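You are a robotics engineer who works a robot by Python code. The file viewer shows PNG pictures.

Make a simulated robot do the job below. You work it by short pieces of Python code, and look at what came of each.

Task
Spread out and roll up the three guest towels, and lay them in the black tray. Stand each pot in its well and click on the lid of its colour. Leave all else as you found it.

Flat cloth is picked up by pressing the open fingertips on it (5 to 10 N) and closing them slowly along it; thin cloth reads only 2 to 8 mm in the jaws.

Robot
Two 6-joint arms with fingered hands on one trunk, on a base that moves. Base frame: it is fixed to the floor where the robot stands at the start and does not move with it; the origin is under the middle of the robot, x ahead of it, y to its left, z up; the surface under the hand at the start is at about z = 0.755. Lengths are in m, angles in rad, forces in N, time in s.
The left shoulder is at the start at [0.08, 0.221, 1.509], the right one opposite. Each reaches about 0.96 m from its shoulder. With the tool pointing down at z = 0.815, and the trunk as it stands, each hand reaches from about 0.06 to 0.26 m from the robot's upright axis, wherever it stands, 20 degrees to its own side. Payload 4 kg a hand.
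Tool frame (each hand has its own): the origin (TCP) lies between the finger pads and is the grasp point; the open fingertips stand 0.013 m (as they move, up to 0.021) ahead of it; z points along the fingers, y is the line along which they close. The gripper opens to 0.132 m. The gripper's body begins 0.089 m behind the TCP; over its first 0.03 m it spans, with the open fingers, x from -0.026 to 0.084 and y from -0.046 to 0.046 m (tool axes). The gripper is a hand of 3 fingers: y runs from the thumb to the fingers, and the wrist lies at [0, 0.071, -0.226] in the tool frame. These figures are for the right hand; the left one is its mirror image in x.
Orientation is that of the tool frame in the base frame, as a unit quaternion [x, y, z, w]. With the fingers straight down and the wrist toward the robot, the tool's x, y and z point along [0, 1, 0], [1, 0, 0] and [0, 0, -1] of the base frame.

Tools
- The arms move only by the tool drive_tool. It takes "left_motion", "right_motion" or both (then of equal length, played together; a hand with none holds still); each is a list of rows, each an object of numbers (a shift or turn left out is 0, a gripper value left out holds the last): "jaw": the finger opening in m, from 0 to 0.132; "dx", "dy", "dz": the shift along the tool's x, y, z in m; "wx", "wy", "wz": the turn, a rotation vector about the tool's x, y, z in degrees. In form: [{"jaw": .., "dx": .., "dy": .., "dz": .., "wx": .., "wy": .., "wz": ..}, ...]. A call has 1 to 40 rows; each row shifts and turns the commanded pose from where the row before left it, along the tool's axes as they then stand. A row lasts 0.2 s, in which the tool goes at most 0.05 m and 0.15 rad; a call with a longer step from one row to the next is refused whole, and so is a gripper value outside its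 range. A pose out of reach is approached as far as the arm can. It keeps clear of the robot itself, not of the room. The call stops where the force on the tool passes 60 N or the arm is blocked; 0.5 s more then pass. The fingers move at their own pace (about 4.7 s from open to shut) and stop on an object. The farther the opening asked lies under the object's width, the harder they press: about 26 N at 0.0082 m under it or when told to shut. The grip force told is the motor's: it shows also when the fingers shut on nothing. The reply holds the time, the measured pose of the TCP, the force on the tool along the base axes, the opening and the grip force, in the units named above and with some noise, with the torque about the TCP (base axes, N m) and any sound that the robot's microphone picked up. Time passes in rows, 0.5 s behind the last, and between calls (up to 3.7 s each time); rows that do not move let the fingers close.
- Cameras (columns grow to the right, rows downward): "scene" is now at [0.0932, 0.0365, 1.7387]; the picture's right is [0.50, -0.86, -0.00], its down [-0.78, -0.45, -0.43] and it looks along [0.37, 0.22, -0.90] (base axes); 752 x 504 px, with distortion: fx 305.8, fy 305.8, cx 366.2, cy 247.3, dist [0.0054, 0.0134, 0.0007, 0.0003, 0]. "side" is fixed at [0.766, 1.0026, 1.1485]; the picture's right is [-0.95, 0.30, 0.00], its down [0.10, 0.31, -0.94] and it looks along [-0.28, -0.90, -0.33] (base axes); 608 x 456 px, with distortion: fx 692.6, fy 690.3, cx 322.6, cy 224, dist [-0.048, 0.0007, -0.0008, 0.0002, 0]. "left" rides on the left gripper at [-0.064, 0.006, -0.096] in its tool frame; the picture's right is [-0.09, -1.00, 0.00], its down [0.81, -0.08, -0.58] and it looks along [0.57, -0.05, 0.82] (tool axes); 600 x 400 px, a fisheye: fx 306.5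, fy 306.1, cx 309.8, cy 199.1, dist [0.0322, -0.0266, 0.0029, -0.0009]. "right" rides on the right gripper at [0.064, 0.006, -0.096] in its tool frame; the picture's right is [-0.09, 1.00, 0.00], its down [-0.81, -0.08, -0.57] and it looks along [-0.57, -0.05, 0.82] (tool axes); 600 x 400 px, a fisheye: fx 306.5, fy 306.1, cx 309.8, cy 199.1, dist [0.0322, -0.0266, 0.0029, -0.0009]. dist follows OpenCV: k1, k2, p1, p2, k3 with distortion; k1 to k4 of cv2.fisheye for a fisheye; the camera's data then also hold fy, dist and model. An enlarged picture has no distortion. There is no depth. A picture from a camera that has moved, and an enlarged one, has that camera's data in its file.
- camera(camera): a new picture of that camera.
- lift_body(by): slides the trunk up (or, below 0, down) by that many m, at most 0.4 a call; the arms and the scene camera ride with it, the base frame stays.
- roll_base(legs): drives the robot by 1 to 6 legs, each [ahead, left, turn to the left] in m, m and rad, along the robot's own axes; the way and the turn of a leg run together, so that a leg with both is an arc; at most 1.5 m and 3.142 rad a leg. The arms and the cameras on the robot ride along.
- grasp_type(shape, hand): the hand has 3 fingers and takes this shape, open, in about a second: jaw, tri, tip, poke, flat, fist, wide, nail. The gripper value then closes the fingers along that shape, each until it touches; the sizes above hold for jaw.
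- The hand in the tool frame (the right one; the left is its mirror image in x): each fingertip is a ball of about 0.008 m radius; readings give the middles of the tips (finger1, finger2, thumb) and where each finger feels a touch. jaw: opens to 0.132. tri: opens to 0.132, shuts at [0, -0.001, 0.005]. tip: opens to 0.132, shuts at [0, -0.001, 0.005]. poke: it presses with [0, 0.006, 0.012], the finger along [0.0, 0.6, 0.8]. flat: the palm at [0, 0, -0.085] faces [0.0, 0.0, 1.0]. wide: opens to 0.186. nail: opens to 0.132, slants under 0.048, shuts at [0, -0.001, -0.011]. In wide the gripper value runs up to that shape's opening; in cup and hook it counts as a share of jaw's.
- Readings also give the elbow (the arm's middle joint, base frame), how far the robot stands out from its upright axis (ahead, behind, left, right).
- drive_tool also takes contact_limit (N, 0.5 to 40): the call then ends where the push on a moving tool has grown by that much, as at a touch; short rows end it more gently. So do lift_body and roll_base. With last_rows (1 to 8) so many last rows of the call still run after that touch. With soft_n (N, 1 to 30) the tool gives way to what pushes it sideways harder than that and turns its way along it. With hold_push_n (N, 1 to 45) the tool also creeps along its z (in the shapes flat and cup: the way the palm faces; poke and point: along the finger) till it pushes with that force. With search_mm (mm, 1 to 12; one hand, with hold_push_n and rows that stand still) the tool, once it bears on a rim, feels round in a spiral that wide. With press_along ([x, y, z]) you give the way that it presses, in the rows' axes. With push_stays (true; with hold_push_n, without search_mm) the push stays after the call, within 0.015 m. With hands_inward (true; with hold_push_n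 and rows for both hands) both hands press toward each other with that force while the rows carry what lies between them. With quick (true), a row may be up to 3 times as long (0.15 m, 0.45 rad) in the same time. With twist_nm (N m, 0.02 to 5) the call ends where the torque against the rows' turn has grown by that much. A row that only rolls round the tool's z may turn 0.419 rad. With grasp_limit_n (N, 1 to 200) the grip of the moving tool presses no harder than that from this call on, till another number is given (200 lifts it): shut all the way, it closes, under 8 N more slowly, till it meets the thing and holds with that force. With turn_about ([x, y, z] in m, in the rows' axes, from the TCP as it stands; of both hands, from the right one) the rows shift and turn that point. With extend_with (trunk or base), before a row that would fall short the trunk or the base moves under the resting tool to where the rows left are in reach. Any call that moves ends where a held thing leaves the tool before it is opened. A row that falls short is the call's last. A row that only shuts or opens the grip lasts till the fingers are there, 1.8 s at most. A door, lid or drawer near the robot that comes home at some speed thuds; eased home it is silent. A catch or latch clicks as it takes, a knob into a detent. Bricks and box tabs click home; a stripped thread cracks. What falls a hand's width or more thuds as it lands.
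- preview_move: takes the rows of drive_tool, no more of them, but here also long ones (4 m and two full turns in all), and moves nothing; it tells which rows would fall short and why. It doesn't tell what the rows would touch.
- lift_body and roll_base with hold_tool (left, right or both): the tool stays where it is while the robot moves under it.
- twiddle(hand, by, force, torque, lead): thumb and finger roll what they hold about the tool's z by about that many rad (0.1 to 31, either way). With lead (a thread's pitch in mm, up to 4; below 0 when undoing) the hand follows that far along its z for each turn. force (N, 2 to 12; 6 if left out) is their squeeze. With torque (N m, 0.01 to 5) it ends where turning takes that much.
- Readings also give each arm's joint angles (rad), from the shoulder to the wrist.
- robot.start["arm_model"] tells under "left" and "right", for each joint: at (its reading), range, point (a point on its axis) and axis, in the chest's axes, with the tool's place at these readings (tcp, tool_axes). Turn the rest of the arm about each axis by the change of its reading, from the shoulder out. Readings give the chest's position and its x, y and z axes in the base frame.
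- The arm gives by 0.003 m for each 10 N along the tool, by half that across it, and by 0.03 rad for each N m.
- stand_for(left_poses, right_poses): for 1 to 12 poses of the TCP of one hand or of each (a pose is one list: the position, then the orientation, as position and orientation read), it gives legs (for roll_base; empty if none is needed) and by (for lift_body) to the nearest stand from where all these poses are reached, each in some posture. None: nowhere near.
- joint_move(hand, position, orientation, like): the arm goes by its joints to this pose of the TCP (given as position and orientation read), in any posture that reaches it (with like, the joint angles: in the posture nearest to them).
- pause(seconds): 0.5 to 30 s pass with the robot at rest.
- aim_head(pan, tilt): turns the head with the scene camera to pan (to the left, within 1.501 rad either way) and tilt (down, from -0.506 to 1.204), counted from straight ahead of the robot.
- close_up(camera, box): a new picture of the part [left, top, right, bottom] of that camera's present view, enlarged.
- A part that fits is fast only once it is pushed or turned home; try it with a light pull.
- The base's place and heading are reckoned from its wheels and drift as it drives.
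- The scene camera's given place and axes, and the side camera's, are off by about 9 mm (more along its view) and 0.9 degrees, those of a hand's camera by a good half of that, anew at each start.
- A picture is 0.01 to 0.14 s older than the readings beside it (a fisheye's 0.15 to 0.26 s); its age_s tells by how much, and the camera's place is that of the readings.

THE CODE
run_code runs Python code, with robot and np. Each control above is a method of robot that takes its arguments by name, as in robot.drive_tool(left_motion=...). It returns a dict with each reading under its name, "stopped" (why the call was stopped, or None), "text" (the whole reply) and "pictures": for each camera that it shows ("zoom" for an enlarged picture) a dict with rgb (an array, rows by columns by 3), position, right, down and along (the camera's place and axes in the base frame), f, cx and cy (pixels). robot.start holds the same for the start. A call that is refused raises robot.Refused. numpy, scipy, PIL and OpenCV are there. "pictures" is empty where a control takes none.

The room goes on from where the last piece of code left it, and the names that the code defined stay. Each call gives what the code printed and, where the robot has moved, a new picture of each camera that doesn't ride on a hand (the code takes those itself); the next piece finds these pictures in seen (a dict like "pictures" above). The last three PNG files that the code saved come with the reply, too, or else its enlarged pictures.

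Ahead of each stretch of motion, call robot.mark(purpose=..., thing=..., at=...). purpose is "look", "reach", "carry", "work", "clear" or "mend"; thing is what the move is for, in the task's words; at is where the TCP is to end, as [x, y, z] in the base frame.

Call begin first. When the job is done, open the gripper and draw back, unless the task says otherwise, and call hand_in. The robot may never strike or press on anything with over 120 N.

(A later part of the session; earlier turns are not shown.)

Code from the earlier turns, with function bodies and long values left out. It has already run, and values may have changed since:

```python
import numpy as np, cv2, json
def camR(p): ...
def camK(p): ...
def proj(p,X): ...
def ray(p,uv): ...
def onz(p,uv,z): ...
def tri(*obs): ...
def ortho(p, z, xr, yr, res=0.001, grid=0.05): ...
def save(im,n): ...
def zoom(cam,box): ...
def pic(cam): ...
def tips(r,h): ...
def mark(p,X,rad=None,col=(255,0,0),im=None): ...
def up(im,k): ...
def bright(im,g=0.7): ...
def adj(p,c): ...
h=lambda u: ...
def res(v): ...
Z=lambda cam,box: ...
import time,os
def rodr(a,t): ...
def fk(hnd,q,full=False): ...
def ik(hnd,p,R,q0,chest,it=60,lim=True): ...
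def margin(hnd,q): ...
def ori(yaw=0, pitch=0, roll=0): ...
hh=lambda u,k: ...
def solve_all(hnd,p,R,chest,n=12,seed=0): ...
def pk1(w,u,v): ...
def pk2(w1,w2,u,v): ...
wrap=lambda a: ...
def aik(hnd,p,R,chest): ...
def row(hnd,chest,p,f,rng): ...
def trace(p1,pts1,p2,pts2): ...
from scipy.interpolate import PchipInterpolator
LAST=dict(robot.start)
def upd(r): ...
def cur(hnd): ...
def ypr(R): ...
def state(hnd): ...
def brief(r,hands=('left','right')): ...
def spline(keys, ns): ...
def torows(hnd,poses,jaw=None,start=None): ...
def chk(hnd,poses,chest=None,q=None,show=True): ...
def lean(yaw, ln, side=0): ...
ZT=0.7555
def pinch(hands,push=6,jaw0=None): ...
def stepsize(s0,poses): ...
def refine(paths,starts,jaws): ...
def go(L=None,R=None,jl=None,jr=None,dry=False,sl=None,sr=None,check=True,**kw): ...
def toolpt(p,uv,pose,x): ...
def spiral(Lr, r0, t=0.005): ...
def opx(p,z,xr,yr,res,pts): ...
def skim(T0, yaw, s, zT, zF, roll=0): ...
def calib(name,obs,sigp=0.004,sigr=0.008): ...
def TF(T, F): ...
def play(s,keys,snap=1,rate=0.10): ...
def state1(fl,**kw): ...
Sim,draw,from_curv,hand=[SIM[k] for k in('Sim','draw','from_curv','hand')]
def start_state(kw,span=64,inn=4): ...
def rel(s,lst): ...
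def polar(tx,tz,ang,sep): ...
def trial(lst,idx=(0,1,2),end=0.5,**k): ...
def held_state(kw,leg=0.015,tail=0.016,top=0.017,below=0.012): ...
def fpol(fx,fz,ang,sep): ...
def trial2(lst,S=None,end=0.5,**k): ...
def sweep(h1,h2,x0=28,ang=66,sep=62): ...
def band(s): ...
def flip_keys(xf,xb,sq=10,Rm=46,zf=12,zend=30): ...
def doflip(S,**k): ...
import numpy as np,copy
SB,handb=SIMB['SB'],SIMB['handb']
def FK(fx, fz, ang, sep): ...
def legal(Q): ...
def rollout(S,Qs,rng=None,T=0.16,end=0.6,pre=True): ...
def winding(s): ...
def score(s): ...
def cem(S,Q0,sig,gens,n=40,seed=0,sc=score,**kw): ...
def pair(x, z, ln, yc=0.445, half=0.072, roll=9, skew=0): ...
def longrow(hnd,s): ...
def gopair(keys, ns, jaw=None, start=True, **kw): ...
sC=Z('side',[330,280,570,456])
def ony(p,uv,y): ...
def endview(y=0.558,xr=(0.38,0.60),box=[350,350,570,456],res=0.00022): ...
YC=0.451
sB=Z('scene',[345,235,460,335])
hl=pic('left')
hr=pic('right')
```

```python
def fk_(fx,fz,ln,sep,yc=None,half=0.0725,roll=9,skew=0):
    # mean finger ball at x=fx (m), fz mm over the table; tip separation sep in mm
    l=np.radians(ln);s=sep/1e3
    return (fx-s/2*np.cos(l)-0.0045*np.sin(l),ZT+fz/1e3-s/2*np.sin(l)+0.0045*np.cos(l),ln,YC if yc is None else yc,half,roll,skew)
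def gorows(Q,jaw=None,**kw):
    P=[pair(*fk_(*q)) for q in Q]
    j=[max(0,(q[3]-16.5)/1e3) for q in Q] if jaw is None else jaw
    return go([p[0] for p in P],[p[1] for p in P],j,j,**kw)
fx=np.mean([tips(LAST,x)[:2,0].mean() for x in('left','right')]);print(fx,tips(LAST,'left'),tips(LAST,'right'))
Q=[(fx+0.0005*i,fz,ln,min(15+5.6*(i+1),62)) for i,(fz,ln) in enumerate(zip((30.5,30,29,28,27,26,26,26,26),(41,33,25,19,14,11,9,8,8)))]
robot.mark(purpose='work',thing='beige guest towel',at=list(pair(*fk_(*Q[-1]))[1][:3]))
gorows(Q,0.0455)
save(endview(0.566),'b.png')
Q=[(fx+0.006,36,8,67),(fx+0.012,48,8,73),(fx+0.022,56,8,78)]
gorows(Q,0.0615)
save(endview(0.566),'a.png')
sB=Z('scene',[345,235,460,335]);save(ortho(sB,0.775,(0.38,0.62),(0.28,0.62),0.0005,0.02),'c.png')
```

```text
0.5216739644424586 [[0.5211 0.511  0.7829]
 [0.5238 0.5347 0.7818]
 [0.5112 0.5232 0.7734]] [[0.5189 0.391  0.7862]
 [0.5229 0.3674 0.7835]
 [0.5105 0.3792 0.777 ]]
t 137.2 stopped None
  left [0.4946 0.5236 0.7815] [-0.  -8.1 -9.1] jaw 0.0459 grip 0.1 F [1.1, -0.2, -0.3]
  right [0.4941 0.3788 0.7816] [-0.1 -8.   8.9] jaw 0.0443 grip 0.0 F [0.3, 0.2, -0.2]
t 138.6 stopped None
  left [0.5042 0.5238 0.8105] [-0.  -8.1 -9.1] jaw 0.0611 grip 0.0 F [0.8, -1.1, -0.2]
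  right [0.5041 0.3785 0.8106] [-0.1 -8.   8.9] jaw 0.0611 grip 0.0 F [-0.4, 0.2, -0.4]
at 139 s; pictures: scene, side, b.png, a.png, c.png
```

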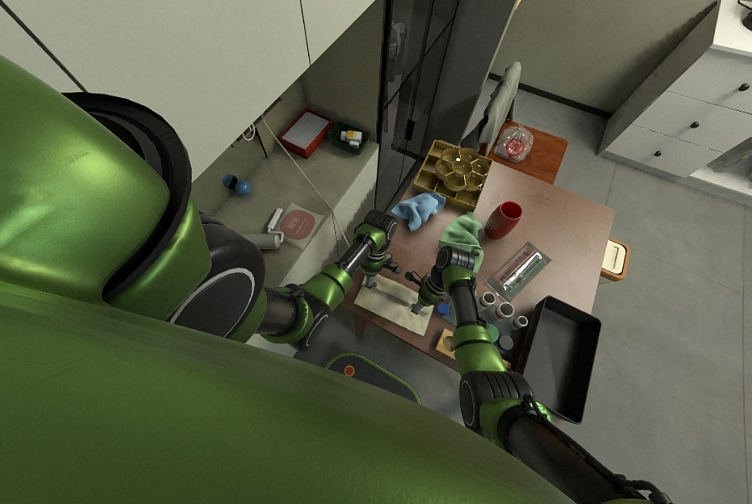

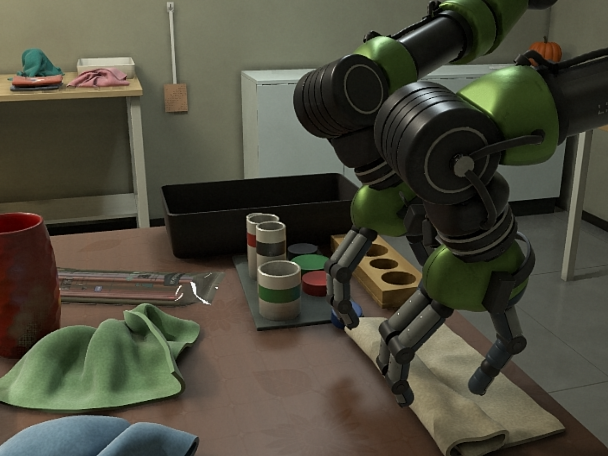

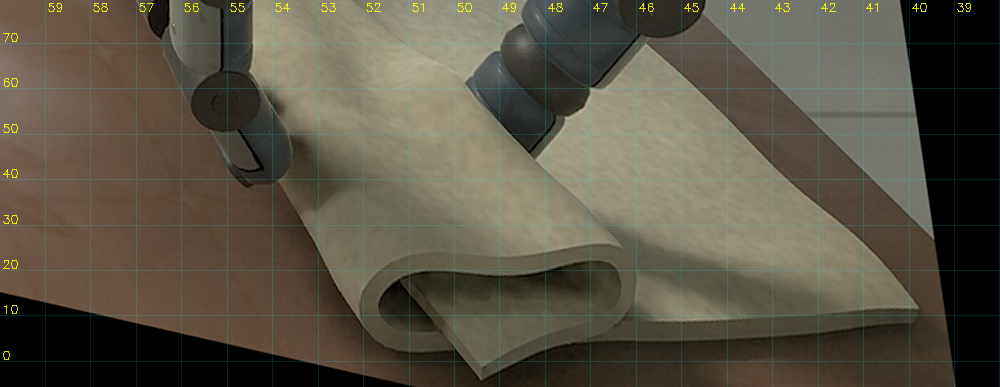

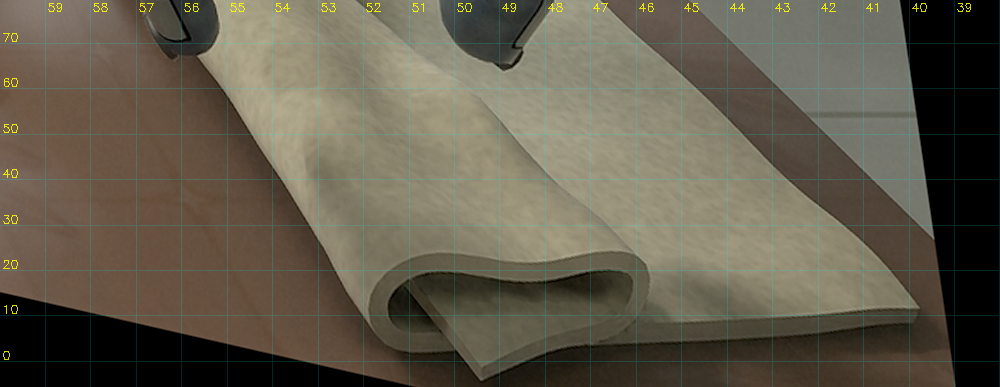

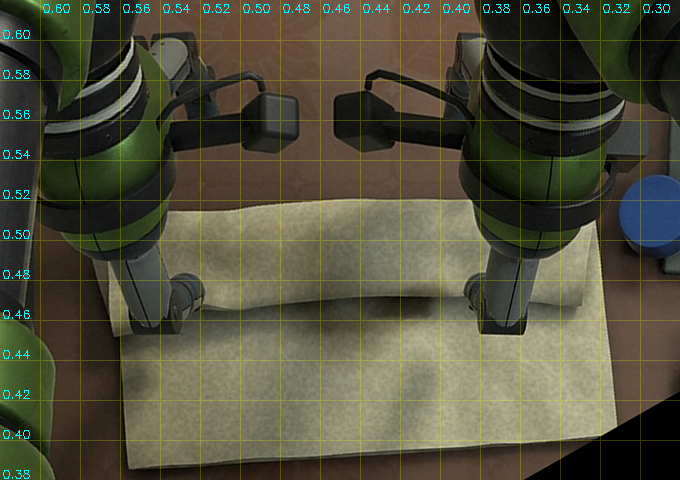

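```python
# loop height for several stiffnesses
cand=np.array([[Lg,kf,1.0,0.5,1.2] for kf in(50,90,140) for Lg in(0.018,0.02,0.022,0.024)])
Xf=from_curv([(0.245-0.08-0.08,0),(0.08,np.pi),(0.08,0)],L=0.245)@np.array([1,1j])
s=SB(np.tile(Xf,(len(cand),1)),cand).run(0.8);print(np.c_[cand[:,:2],s.X.imag.max(1)+0.0024])
def make_e(PS,wd=0.034,leg=0.03):
    X0=from_curv([(0.25-0.030-wd-0.024-leg,0),(0.030,np.pi),(wd,0),(0.024,np.pi),(leg,0)],L=0.25)@np.array([1,1j])
    s=SB(np.tile(X0,(len(PS),1)),PS,L=0.25);n=len(PS);xc=X0.real.max()-0.025
    capf=lambda f:(np.full((n,1),xc-0.008+0.0275j-0.003j*np.sin(np.pi*f)),np.full((n,1),xc+0.008+0.0275j-0.003j*np.sin(np.pi*f)))
    s.run(0.3,capf=capf);s.run(0.5);return s
PS=np.array([[0.022,50,1.0,0.5,1.2],[0.021,90,0.7,0.4,1.0],[0.021,90,1.3,0.55,1.5],[0.020,140,1.0,0.45,1.2]])
E0=make_e(PS);m=E0.X.imag>0.0125
print(E0.X.real.max(1)+.0024,np.where(m,E0.X.real,9).min(1)-.0024,E0.X.imag.max(1)+.0024)
save(draw([E0.show(b)[-1] for b in range(4)],4,xr=(-0.01,0.17),zr=(-0.005,0.05),sc=1500),'a.png')
```

```text
[[  0.018   50.       0.0226]
 [  0.02    50.       0.0243]
 [  0.022   50.       0.0249]
 [  0.024   50.       0.0273]
 [  0.018   90.       0.0225]
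 [  0.02    90.       0.0237]
 [  0.022   90.       0.0252]
 [  0.024   90.       0.0269]
 [  0.018  140.       0.0218]
 [  0.02   140.       0.0245]
 [  0.022  140.       0.0277]
 [  0.024  140.       0.0318]]
[0.1448 0.1463 0.1459 0.1468] [0.0945 0.0878 0.0957 0.0959] [0.0215 0.021  0.0208 0.0199]
at 139 s; pictures: a.png
```

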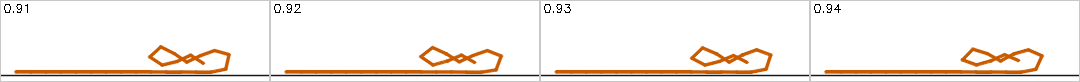

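```python
def make_e(PS,wd=0.036,leg=0.036):
    X0=from_curv([(0.25-0.034-wd-0.024-leg,0),(0.034,np.pi),(wd,0),(0.024,np.pi),(leg,0)],L=0.25)@np.array([1,1j])
    s=SB(np.tile(X0,(len(PS),1)),PS,L=0.25);n=len(PS);xc=X0.real.max()-0.028
    z=lambda f:0.045-0.018*np.sin(np.pi*f)
    s.run(0.5,capf=lambda f:(np.full((n,1),xc-0.008+1j*z(f)),np.full((n,1),xc+0.008+1j*z(f))));s.run(0.3);return s
PS=np.array([[0.023,50,1.0,0.5,1.2],[0.023,90,0.7,0.4,1.0],[0.022,90,1.3,0.55,1.5],[0.021,140,1.0,0.45,1.2]])
E0=make_e(PS);m=E0.X.imag>0.0125
print(E0.X.real.max(1)+.0024,np.where(m,E0.X.real,9).min(1)-.0024,E0.X.imag.max(1)+.0024)
def legal(Q,tz=0.0160,nz=0.0065):
    Q=Q.copy();Q[...,2]=np.clip(Q[...,2],-2,55);Q[...,3]=np.clip(Q[...,3],22,105);Q[...,1]=np.maximum(Q[...,1],13)
    for it in range(3):
        k=FK(*np.moveaxis(Q,-1,0));a,b=handb(k.reshape(-1,4))
        low=np.minimum(np.minimum(a[:,2].imag-0.017,b[:,2].imag-tz),np.minimum(a[:,4].imag,b[:,4].imag)-nz).reshape(Q.shape[:-1])*1e3
        Q[...,2]-=np.degrees(np.maximum(-low,0)/Q[...,3])
    Q[...,1]+=np.maximum(-2-Q[...,2],0)/57*Q[...,3];Q[...,2]=np.maximum(Q[...,2],-2)
    return Q
Qb=np.array([(13,14,-1,82),(0,17,0,68),(-13,31,12,52),(-25,31,18,46),(-45,32,13,62),(-64,40,8,66),(-92,38,8,66),(-112,30,8,66)],float)
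t0=time.time();Qb1,sdb=cem(E0,Qb,np.array([4,3.5,5,4.]),20);print(time.time()-t0);print(np.round(Qb1))
s=rollout(E0,Qb1[None]);print(s.turns(),winding(s),s.slide)
save(draw(sum([E0.show(b)[-1:]+s.show(b)+s.show(b)[-1:] for b in (0,1,3)],[]),6,xr=(-0.02,0.16),zr=(-0.005,0.075),sc=1300),'a.png')
```

```text
[0.1342 0.1343 0.1349 0.1351] [0.075  0.076  0.0766 0.0783] [0.0305 0.0333 0.0326 0.0359]
[[1.09 1.18 1.47 1.38 1.67 1.45 1.66 1.65 1.65 1.51 1.69 1.7  1.81 1.81
  1.8  1.79 1.79 1.79 1.81 1.81]
 [1.45 1.66 1.6  1.66 1.67 1.64 1.66 1.65 1.74 1.72 1.73 1.77 1.86 1.81
  1.8  1.8  1.83 1.8  1.84 1.81]]
74.05214643478394
[[  14.   14.   -2.  103.]
 [   3.   17.   -1.   84.]
 [ -11.   32.   -1.   58.]
 [ -31.   31.   17.   36.]
 [ -56.   36.   19.   58.]
 [ -77.   41.   11.   69.]
 [-101.   31.    5.   68.]
 [-111.   14.   -2.   79.]]
[1.5993 1.7269 1.7582 1.4562] [1.9347 2.1178 2.1772 1.5492] [-0.0033 -0.0047 -0.0016 -0.0007]
at 139 s; pictures: a.png
```

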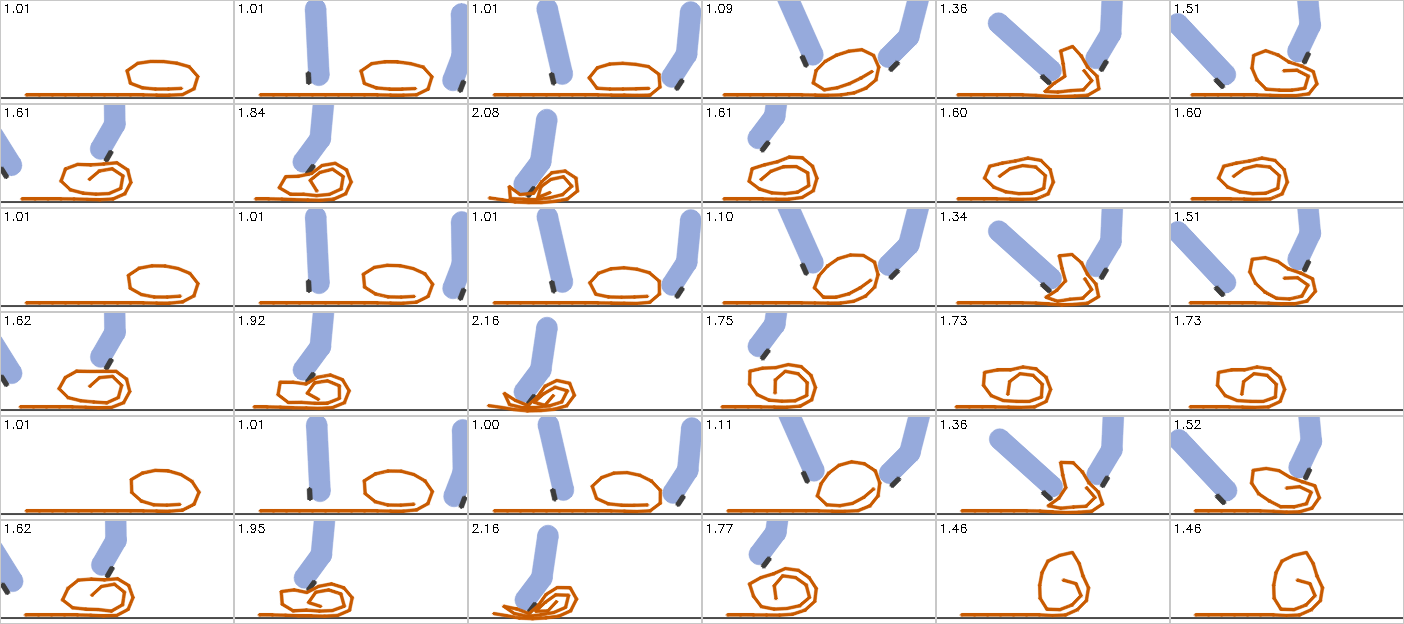

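```python
xb=0.517;YC=0.449
def Qr(q,xb,skew=0,yc=None): return (xb+q[0]/1e3,q[1],q[2],q[3],yc,0.0725,9,skew)
def interpQ(keys,ns): return list(PchipInterpolator(np.r_[0,np.cumsum(ns)],np.array(keys,float),axis=0)(np.arange(1,sum(ns)+1)))
robot.mark(purpose='work',thing='beige guest towel',at=[0.475,0.377,0.785])
Q=interpQ([(26,56,8,77.5),(16,34,2,77.5),(14,14,-1.5,77.5)],[2,2])
gorows([Qr(q,xb,2) for q in Q],0.061)
Q=interpQ([(14,14,-1.5,77.5),(3,16,-0.5,66),(-9,28,10,54),(-21,32,19,43)],[2,2,3])
gorows([Qr(q,xb,2) for q in Q],[0.055,0.049,0.043,0.037,0.032,0.027,0.027])
print(tips(LAST,'left'),tips(LAST,'right'))
save(endview(0.566),'a.png')
sB=Z('scene',[345,235,460,335]);save(ortho(sB,0.785,(0.36,0.60),(0.28,0.62),0.0005,0.02),'c.png')
hl=pic('left');hr=pic('right');save(up(bright(np.hstack([hl['rgb'],hr['rgb']])),1.0),'b.png')
```

```text
t 140.2 stopped None
  left [0.4893 0.5213 0.7751] [ 1.9  1.4 -9. ] jaw 0.0614 grip 0.0 F [1.2, -0.1, -0.4]
  right [0.4951 0.3763 0.7747] [2.2 1.5 9.2] jaw 0.0611 grip 0.0 F [0.2, 0.2, 0.1]
t 142.1 stopped None
  left [0.4717 0.5215 0.7848] [  1.9 -18.7  -8.9] jaw 0.0214 grip 5.4 F [0.9, -0.4, -0.3]
  right [0.4768 0.377  0.7851] [  2.3 -19.    8.9] jaw 0.0251 grip 3.5 F [0.4, 0.4, 0.2]
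[[0.4879 0.5097 0.7887]
 [0.4872 0.5327 0.7852]
 [0.4601 0.5205 0.7803]] [[0.4924 0.39   0.7906]
 [0.4941 0.3654 0.7855]
 [0.4622 0.3772 0.779 ]]
at 142 s; pictures: scene, side, a.png, c.png, b.png
```

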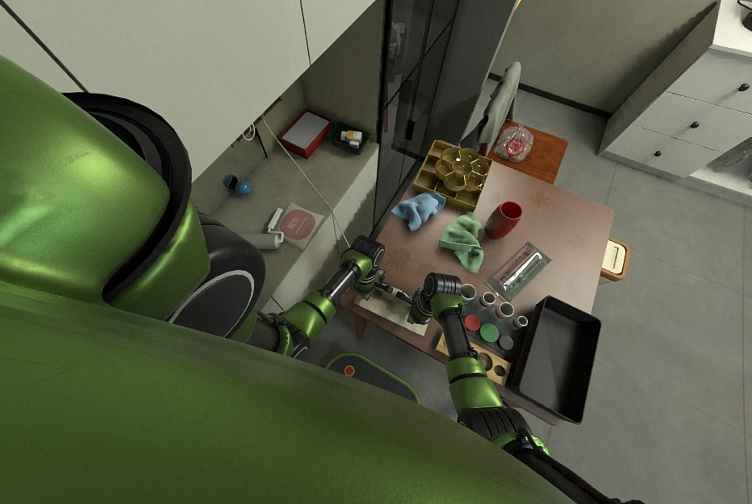

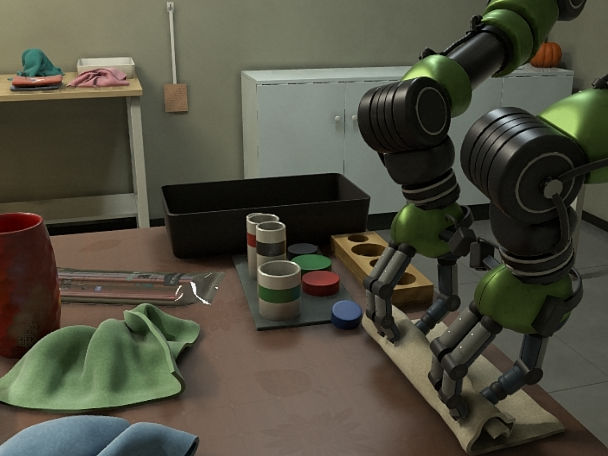

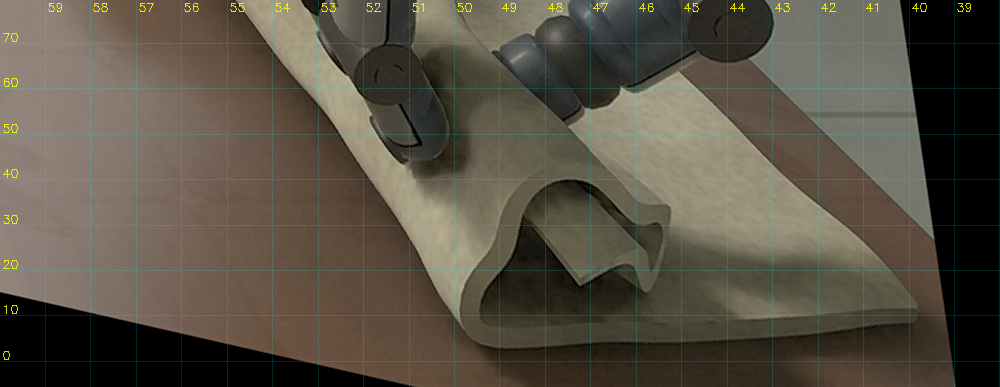

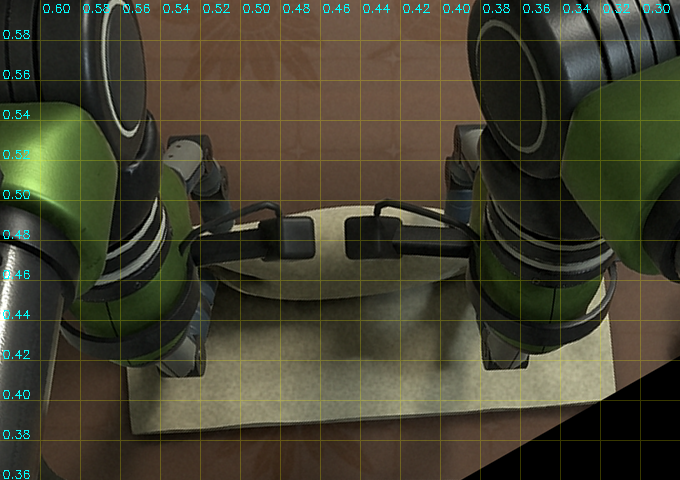

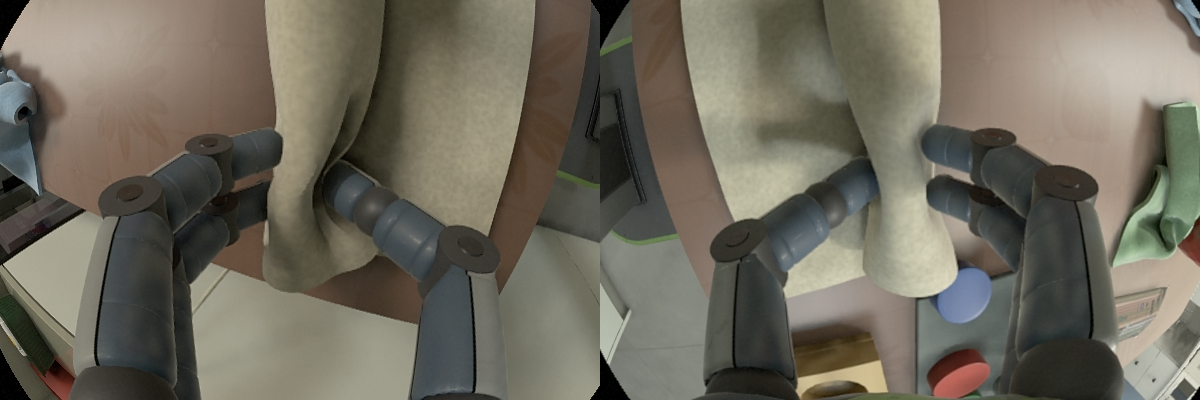

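```python
import inspect
print(state('left'),state('right'))
print(LAST['text'])
sB=Z('scene',[345,235,460,335])
save(ortho(sB,0.775,(0.36,0.62),(0.28,0.62),0.0005,0.02),'o1.png')
```

```text
[  0.4717   0.5215   0.7848   1.8891 -18.7179  -8.945 ] [  0.4768   0.377    0.7851   2.2936 -19.0402   8.9106]
t: 142.1
left_position: [0.4717, 0.5215, 0.7848]
left_orientation: [0.693, 0.698, 0.063, 0.168]
left_ft_force: [0.9, -0.4, -0.3]
left_torque: [0.04, 0.13, -0.02]
left_grip_width: 0.0214
left_finger_force: 5.4
left_shape: jaw
left_fingertips: [[-0.012, 0.0162, 0.0033], [0.0113, 0.0152, 0.003], [-0.0005, -0.0125, 0.0006]]
left_joint angles: [-0.072, -0.112, 0.0, 1.393, 0.159, -1.642, 0.017]
left_elbow: [0.149, 0.581, 1.154]
right_position: [0.4768, 0.377, 0.7851]
right_orientation: [0.672, 0.718, 0.172, 0.059]
right_ft_force: [0.4, 0.4, 0.2]
right_torque: [0.0, 0.04, 0.01]
right_grip_width: 0.0251
right_finger_force: 3.5
right_shape: jaw
right_fingertips: [[0.0122, 0.017, 0.002], [-0.0129, 0.016, 0.0031], [0.0006, -0.0158, 0.0011]]
right_joint angles: [-0.571, 0.073, 0.0, 1.19, 0.286, -1.532, 0.396]
right_elbow: [0.205, 0.174, 1.159]
left joints allow a turn about the tool's z of: [2.967, -2.967]
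right joints allow a turn about the tool's z of: [2.269, -3.665]
trunk travel left (down, up): [-0.783, 0.057]
robot x, y, heading: [0.0703, 0.36, -0.009]
stands out: [0.46, 0.29, 0.3, 0.32]
chest position: [0.0735, 0.3608, 1.5303]
chest axes: [[1.0, -0.0069, -0.0013], [0.0069, 1.0, -0.0003], [0.0013, 0.0003, 1.0]]
head pan, tilt: [0.527, 1.121]
at 142 s; pictures: o1.png
```

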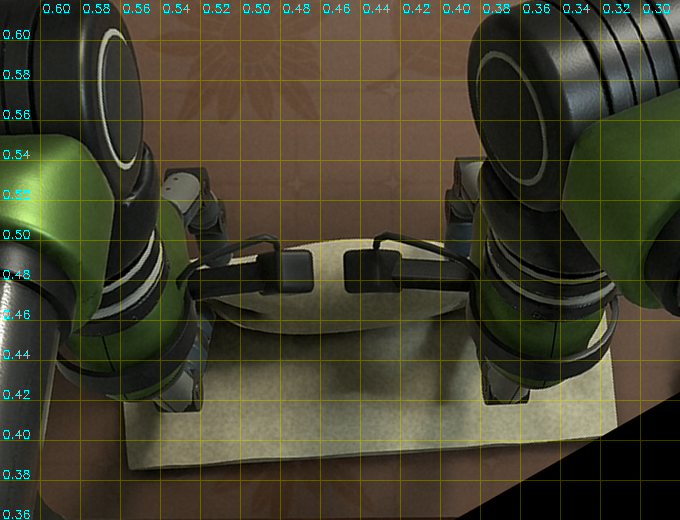

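```python
save(endview(),'e1.png')
pl=pic('left');pr=pic('right')
save(np.vstack([up(bright(pl['rgb']),1.5),up(bright(pr['rgb']),1.5)]),'h1.png')
save(pic('side')['rgb'],'s1.png')
```

```text
at 142 s; pictures: e1.png, h1.png, s1.png
```

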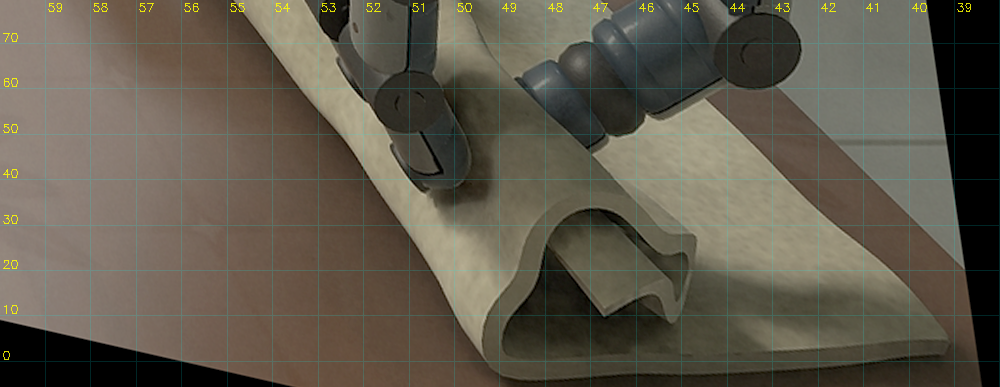

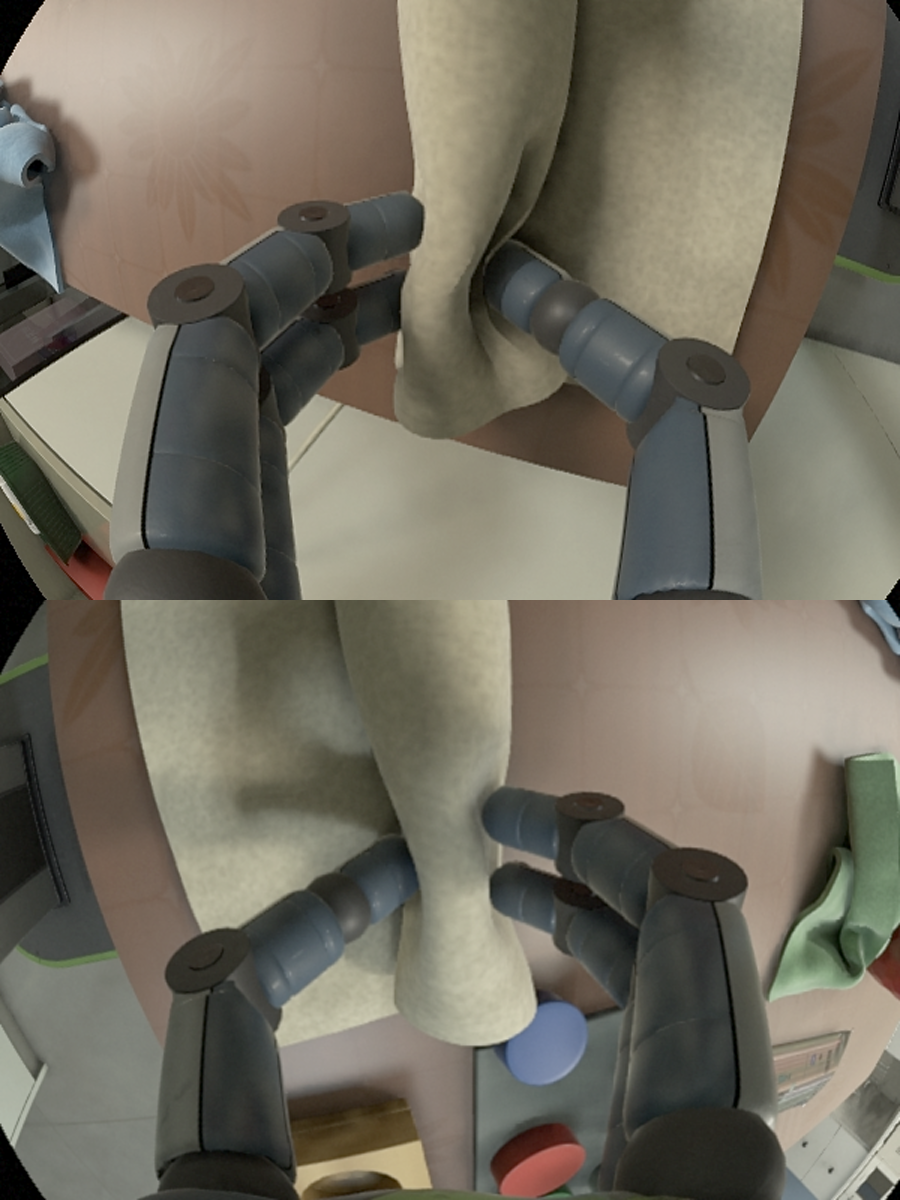

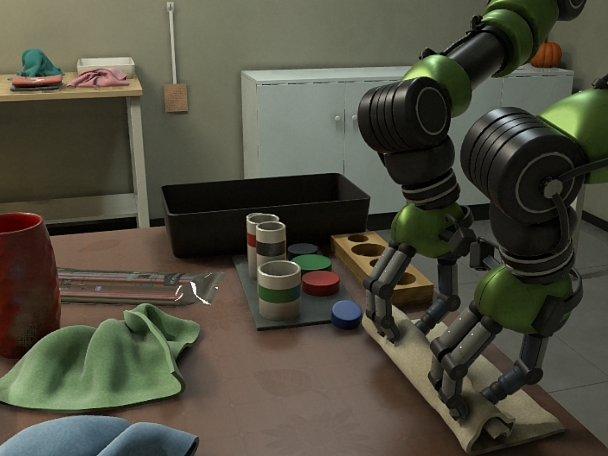

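```python
import time
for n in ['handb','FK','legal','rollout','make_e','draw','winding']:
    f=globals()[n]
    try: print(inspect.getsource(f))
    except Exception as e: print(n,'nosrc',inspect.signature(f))
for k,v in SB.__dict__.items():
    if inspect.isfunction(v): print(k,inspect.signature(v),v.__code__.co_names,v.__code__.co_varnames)
print(PS)
import shutil;print(shutil.which('gcc'),shutil.which('cc'))
try:
    import numba;print('numba')
except Exception as e: print(e)
import os;print(os.cpu_count())
```

```text
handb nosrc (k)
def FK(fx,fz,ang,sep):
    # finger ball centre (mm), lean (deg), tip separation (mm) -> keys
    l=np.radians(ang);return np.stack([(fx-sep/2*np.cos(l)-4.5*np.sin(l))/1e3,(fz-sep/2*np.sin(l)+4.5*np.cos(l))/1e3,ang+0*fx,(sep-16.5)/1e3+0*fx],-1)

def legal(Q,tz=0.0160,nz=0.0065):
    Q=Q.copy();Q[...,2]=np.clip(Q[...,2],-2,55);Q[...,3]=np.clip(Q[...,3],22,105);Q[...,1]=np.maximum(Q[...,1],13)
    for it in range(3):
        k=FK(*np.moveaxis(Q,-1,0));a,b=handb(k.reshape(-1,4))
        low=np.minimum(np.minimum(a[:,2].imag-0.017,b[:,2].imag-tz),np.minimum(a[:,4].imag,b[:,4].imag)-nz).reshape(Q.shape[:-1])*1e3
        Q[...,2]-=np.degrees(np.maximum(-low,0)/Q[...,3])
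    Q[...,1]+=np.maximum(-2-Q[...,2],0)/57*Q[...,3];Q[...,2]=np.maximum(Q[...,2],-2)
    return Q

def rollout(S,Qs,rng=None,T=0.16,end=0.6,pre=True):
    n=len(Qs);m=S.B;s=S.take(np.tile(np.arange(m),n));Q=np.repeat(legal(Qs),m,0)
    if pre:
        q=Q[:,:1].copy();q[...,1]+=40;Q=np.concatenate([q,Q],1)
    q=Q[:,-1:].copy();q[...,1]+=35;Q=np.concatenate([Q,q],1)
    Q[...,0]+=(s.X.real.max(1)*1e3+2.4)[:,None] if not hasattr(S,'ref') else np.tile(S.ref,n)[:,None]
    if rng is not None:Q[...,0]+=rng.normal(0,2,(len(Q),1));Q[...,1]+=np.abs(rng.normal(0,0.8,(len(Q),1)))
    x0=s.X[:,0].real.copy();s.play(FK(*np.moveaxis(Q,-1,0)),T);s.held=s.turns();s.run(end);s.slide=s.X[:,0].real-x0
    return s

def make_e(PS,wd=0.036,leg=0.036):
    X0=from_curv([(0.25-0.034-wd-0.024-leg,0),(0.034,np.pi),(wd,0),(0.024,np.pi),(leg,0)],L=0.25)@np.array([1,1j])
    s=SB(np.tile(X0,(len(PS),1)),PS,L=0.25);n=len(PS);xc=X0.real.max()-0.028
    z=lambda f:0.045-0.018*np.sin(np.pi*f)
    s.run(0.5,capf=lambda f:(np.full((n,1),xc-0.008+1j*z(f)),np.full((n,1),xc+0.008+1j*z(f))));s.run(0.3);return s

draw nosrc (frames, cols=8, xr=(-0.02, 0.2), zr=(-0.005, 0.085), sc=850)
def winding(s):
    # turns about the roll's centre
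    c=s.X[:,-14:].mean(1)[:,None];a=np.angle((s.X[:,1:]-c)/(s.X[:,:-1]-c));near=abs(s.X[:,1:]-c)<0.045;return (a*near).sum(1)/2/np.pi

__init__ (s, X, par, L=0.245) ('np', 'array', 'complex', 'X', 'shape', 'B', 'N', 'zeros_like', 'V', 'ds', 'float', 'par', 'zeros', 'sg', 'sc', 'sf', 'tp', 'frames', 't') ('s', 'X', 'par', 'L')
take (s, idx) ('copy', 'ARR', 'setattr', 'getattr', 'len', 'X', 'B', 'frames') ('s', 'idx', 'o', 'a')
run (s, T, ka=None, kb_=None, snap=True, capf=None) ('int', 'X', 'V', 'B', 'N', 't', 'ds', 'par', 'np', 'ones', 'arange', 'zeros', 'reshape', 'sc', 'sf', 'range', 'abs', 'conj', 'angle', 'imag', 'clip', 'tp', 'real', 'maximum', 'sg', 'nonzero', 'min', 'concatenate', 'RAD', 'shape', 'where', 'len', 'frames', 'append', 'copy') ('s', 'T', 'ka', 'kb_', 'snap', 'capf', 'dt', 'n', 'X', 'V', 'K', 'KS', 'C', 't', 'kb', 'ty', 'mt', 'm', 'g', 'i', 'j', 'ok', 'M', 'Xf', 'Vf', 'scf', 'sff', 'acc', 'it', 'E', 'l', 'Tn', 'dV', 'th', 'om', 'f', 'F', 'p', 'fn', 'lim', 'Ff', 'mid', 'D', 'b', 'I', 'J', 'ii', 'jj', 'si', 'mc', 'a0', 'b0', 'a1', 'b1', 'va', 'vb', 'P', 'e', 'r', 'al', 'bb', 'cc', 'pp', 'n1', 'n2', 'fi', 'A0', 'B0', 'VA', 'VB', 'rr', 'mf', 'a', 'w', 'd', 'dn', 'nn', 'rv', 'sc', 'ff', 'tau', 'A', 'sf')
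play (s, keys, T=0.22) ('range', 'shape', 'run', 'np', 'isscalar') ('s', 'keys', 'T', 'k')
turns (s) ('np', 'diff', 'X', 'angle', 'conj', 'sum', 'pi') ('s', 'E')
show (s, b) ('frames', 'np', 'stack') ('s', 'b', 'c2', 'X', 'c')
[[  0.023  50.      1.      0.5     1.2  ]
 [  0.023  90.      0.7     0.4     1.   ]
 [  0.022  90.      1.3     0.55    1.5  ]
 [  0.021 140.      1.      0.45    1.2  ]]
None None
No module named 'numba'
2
at 142 s; pictures: none, as the robot has not moved
```

```python
PS2=np.array([[0.018,90,1.0,0.45,1.2],[0.020,140,0.7,0.35,1.0],[0.018,140,1.3,0.55,1.5],[0.021,90,1.0,0.45,1.2]])
t0=time.time()
S0=make_e(PS2,0.040,0.028)
ref=S0.X.real.max(1)*1e3+2.4
print(ref, S0.X.imag.max(1))
def playQ(s,Q,ref,T=0.16):
    Q=np.repeat(np.array(Q,float)[None],s.B,0);Q[...,0]+=ref[:,None]
    s.play(FK(*np.moveaxis(Q,-1,0)),T)
S1=S0.take(np.arange(4));S1.frames=[]
playQ(S1,[(14,50,-1.5,77.5),(14,14,-1.5,77.5),(3,16,-0.5,66),(-9,28,10,54),(-21,32,19,43),(-26,32,19,30)],ref)
print(time.time()-t0,len(S1.frames))
def sheet(s,**k): return np.vstack([np.array(draw(s.show(b),**k)) for b in range(s.B)])
im=sheet(S1,cols=6);print(im.shape);save(im,'m1.png')
```

```text
[138.5288 137.3416 137.6445 138.0142] [0.0265 0.032  0.0305 0.0293]
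0.7484042644500732 5
(304, 1122, 3)
at 142 s; pictures: m1.png
```

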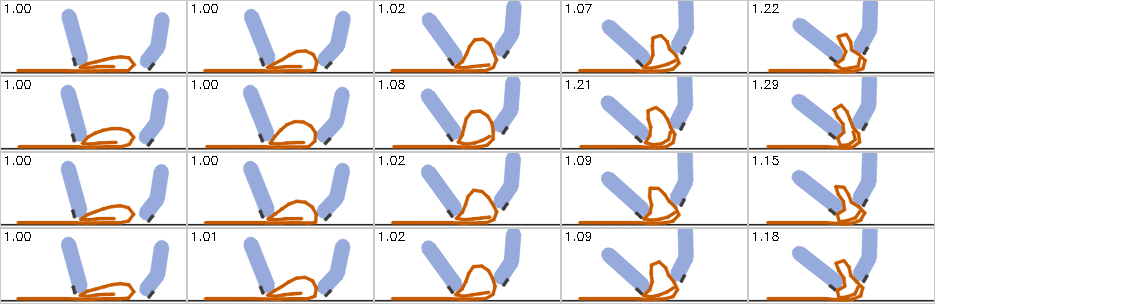

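```python
def trial(S,Q,ref,T=0.2):
    s=S.take(np.arange(S.B));s.frames=[];playQ(s,Q,ref,T);s.run(0.4);return s
q0=(-26,32,19,30)
A=[q0,(-6,35,22,30),(14,35,22,30),(12,31,18,46),(-8,32,13,62),(-27,40,8,66),(-55,38,8,66),(-75,30,8,66),(-75,70,8,66)]
B=[q0,(-6,37,28,30),(16,39,38,30),(6,38,46,30),(-6,35,30,38),(-20,33,16,58),(-38,34,10,66),(-58,30,8,66),(-58,70,8,66)]
sa=trial(S1,A,ref);sb=trial(S1,B,ref)
kw=dict(cols=9,xr=(0.01,0.19),sc=900)
save(np.vstack([sheet(sa,**kw),sheet(sb,**kw)]),'m1.png');print(winding(sa),winding(sb))
```

```text
[1.5769 1.6466 1.6939 1.635 ] [1.5376 1.6472 1.5564 1.5703]
at 142 s; pictures: m1.png
```

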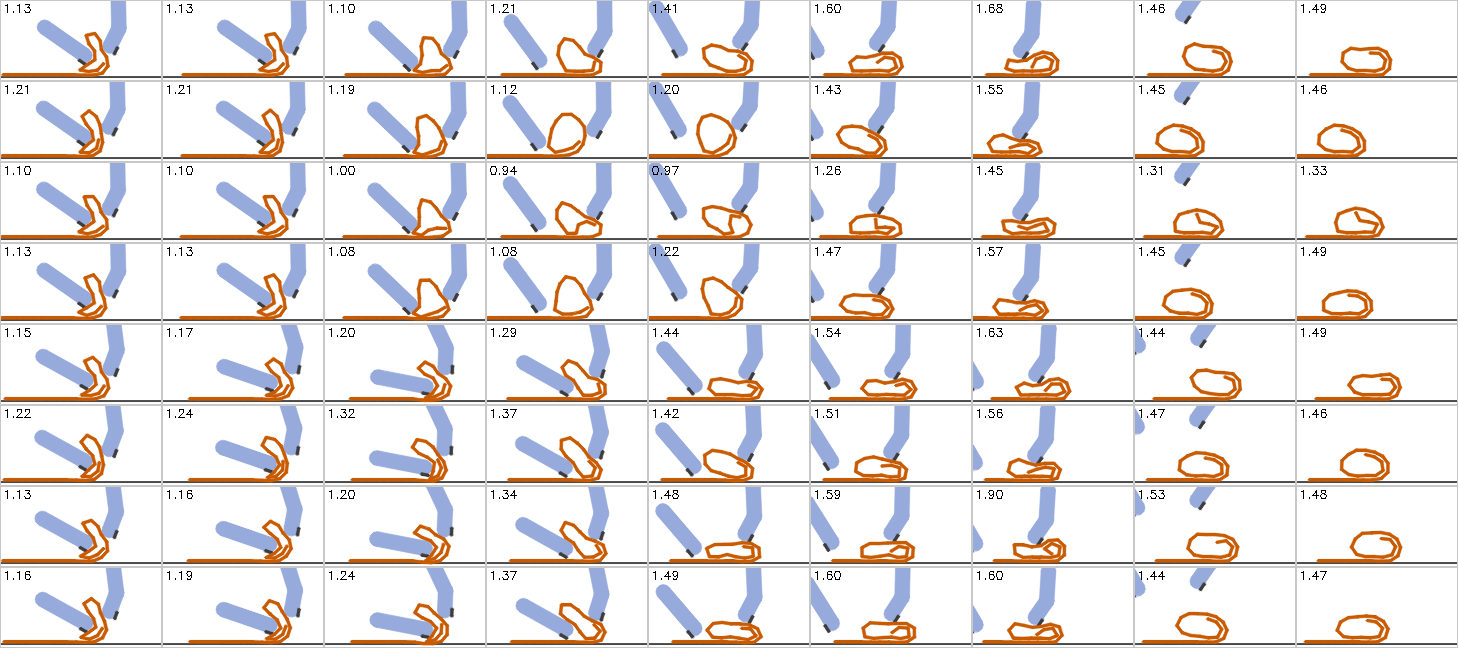

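```python
xb=0.517
keys=[(-26,32,19,30,2,0.449),(-6,37,28,30,1,0.4505),(16,39,38,30,0,0.452),(8,38,45,30,0,0.452)]
Q=[Qr(q[:4],xb,q[4],q[5]) for q in interpQ(keys,[3,3,2])]
P=[pair(*fk_(*q)) for q in Q]
print(state('left'),P[0][0],P[-1][0])
robot.mark(purpose='work',thing='beige guest towel',at=[float(v) for v in P[-1][1][:3]])
go([p[0] for p in P],[p[1] for p in P],None,None)
print(tips(LAST,'left'),tips(LAST,'right'))
save(endview(),'e1.png')
pl=pic('left');pr=pic('right')
save(np.vstack([up(bright(pl['rgb']),1.5),up(bright(pr['rgb']),1.5)]),'h1.png')
sB=Z('scene',[345,235,460,335])
save(ortho(sB,0.775,(0.36,0.62),(0.28,0.62),0.0005,0.02),'o1.png')
```

```text
[  0.4717   0.5215   0.7848   1.8891 -18.7179  -8.945 ] [  0.4797   0.522    0.7881   1.6667 -21.8908  -9.    ] [  0.5112   0.5245   0.7861  -0.     -45.      -9.    ]
t 145.3 stopped None
  left [0.5114 0.5247 0.7855] [ -0.2 -44.9  -8.7] jaw 0.0158 grip 0.6 F [0.7, -1.0, 0.8]
  right [0.5113 0.3789 0.7859] [ -0.1 -45.1   9.1] jaw 0.0198 grip 1.1 F [-0.9, 0.6, 0.0]
[[0.5269 0.5119 0.795 ]
 [0.5273 0.5358 0.7921]
 [0.503  0.5239 0.7713]] [[0.5267 0.391  0.7959]
 [0.5292 0.368  0.7932]
 [0.5021 0.3793 0.7707]]
at 146 s; pictures: scene, side, e1.png, h1.png, o1.png
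```

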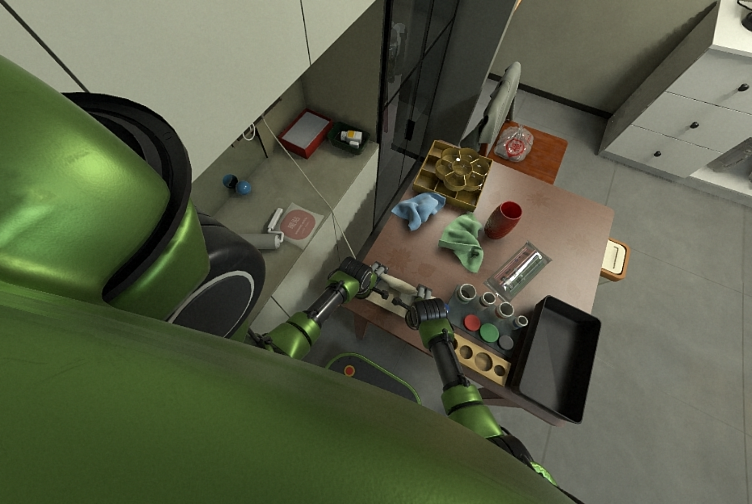

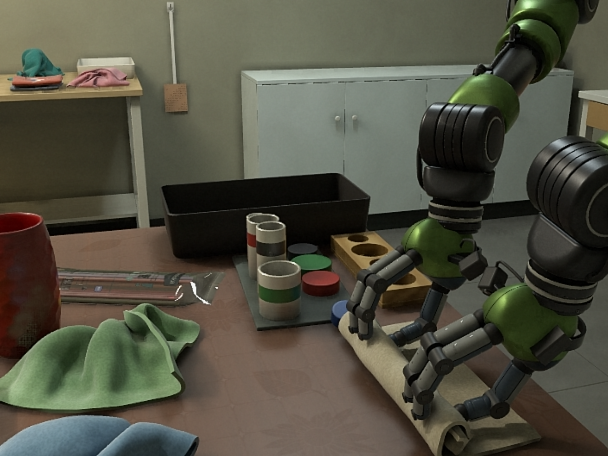

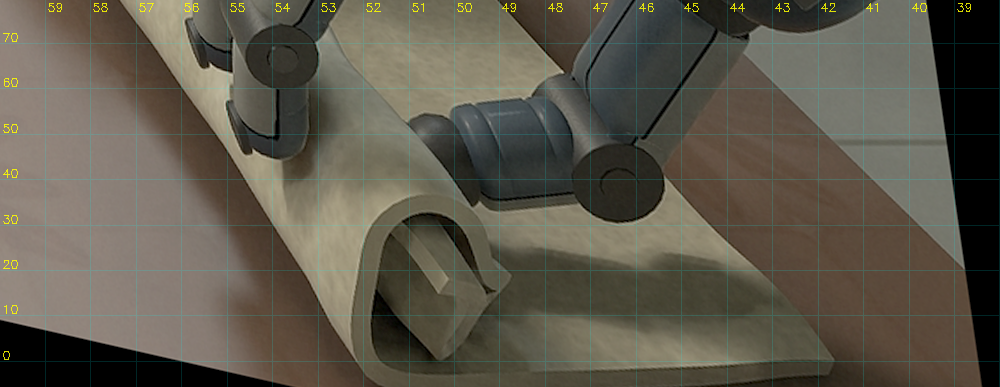

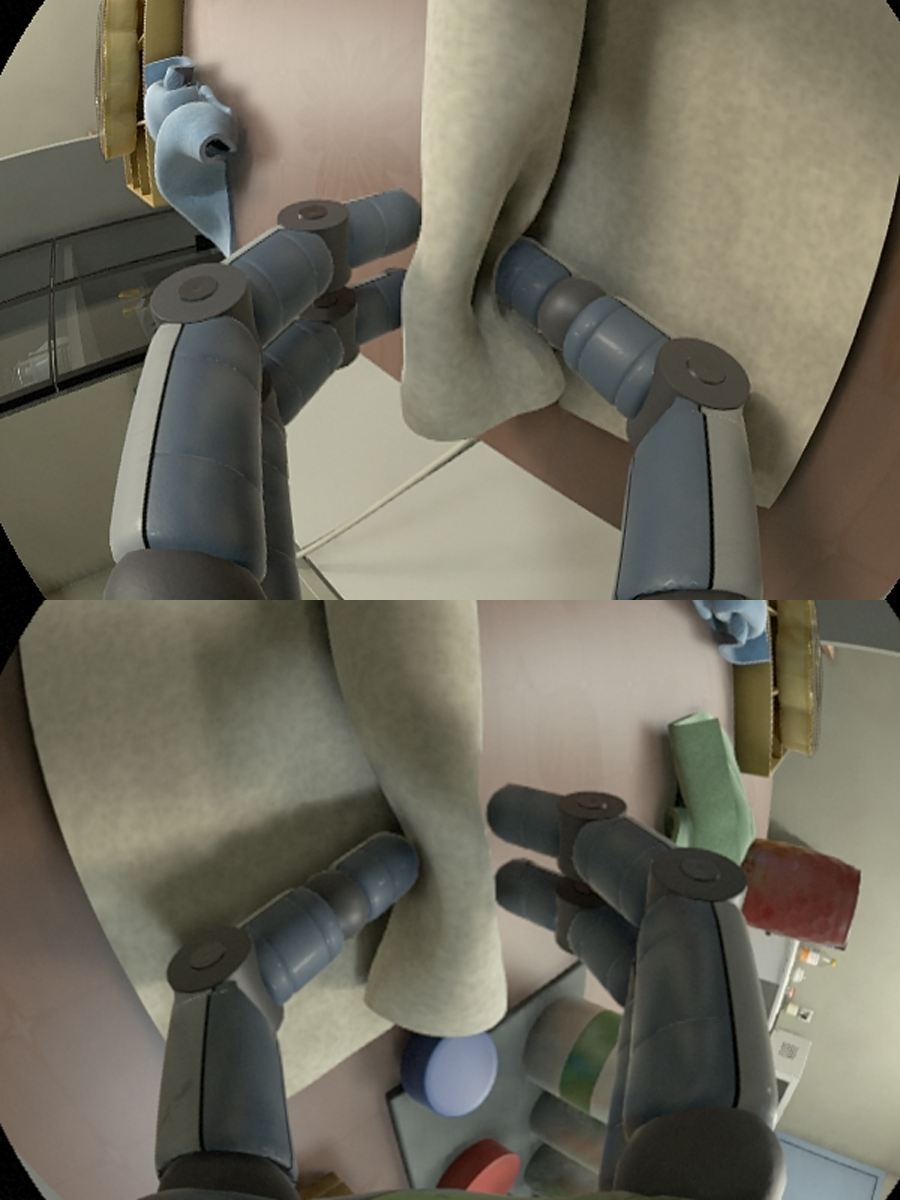

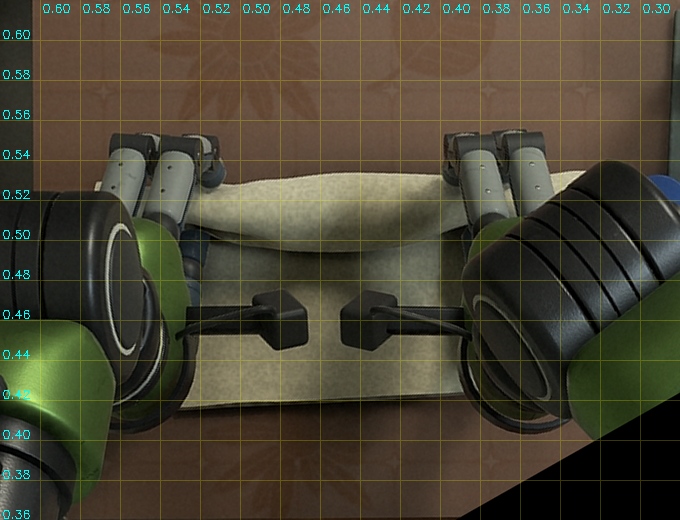

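```python
def QA(q,yc,skew=0,half=0.0725): return (q[0],q[1],q[2],q[3],yc,half,9,skew)
keys=[(0.5255,38.5,45,32),(0.517,37.5,30,40),(0.503,33.5,16,58),(0.485,30,10,66),(0.468,29,8,66)]
Qs=interpQ(keys,[3,4,2,2])
for q in Qs: print(np.round(q,3),'thumb z',round(q[1]-q[3]*np.sin(np.radians(q[2])),1))
robot.mark(purpose='work',thing='beige guest towel',at=[float(v) for v in pair(*fk_(*QA(Qs[-1],0.452)))[1][:3]])
gorows([QA(q,0.452) for q in Qs])
print(tips(LAST,'left'),tips(LAST,'right'))
def look3(xr=(0.38,0.60),y=0.565):
    global sB,pl,pr
    save(endview(y,xr),'e1.png')
    pl=pic('left');pr=pic('right')
    save(np.hstack([bright(pl['rgb']),bright(pr['rgb'])]),'h1.png')
    sB=Z('scene',[345,235,460,335])
    save(ortho(sB,0.775,(0.36,0.62),(0.28,0.62),0.0005,0.02),'o1.png')
look3()
```

```text
[ 0.523 38.328 39.526 34.175] thumb z 16.6
[ 0.52  37.966 34.48  36.873] thumb z 17.1
[ 0.517 37.5   30.    40.   ] thumb z 17.5
[ 0.514 36.846 26.077 43.885] thumb z 17.6
[ 0.511 35.912 22.525 48.55 ] thumb z 17.3
[ 0.508 34.772 19.211 53.441] thumb z 17.2
[ 0.503 33.5   16.    58.   ] thumb z 17.5
[ 0.495 31.616 12.574 63.052] thumb z 17.9
[ 0.485 30.    10.    66.   ] thumb z 18.5
[ 0.476 29.306  8.625 66.   ] thumb z 19.4
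[ 0.468 29.     8.    66.   ] thumb z 19.8
t 148.9 stopped None
  left [0.4355 0.524  0.7841] [ 0.2 -8.4 -9.1] jaw 0.048 grip 0.0 F [1.3, -0.1, -0.2]
  right [0.434  0.3792 0.7847] [-0.  -8.   8.7] jaw 0.0505 grip 0.2 F [0.9, 0.0, 0.5]
[[0.4693 0.5113 0.785 ]
 [0.4696 0.535  0.7818]
 [0.4041 0.5231 0.7749]] [[0.467  0.3917 0.7855]
 [0.4674 0.3678 0.7834]
 [0.4009 0.3799 0.7762]]
at 149 s; pictures: scene, side, e1.png, h1.png, o1.png
```

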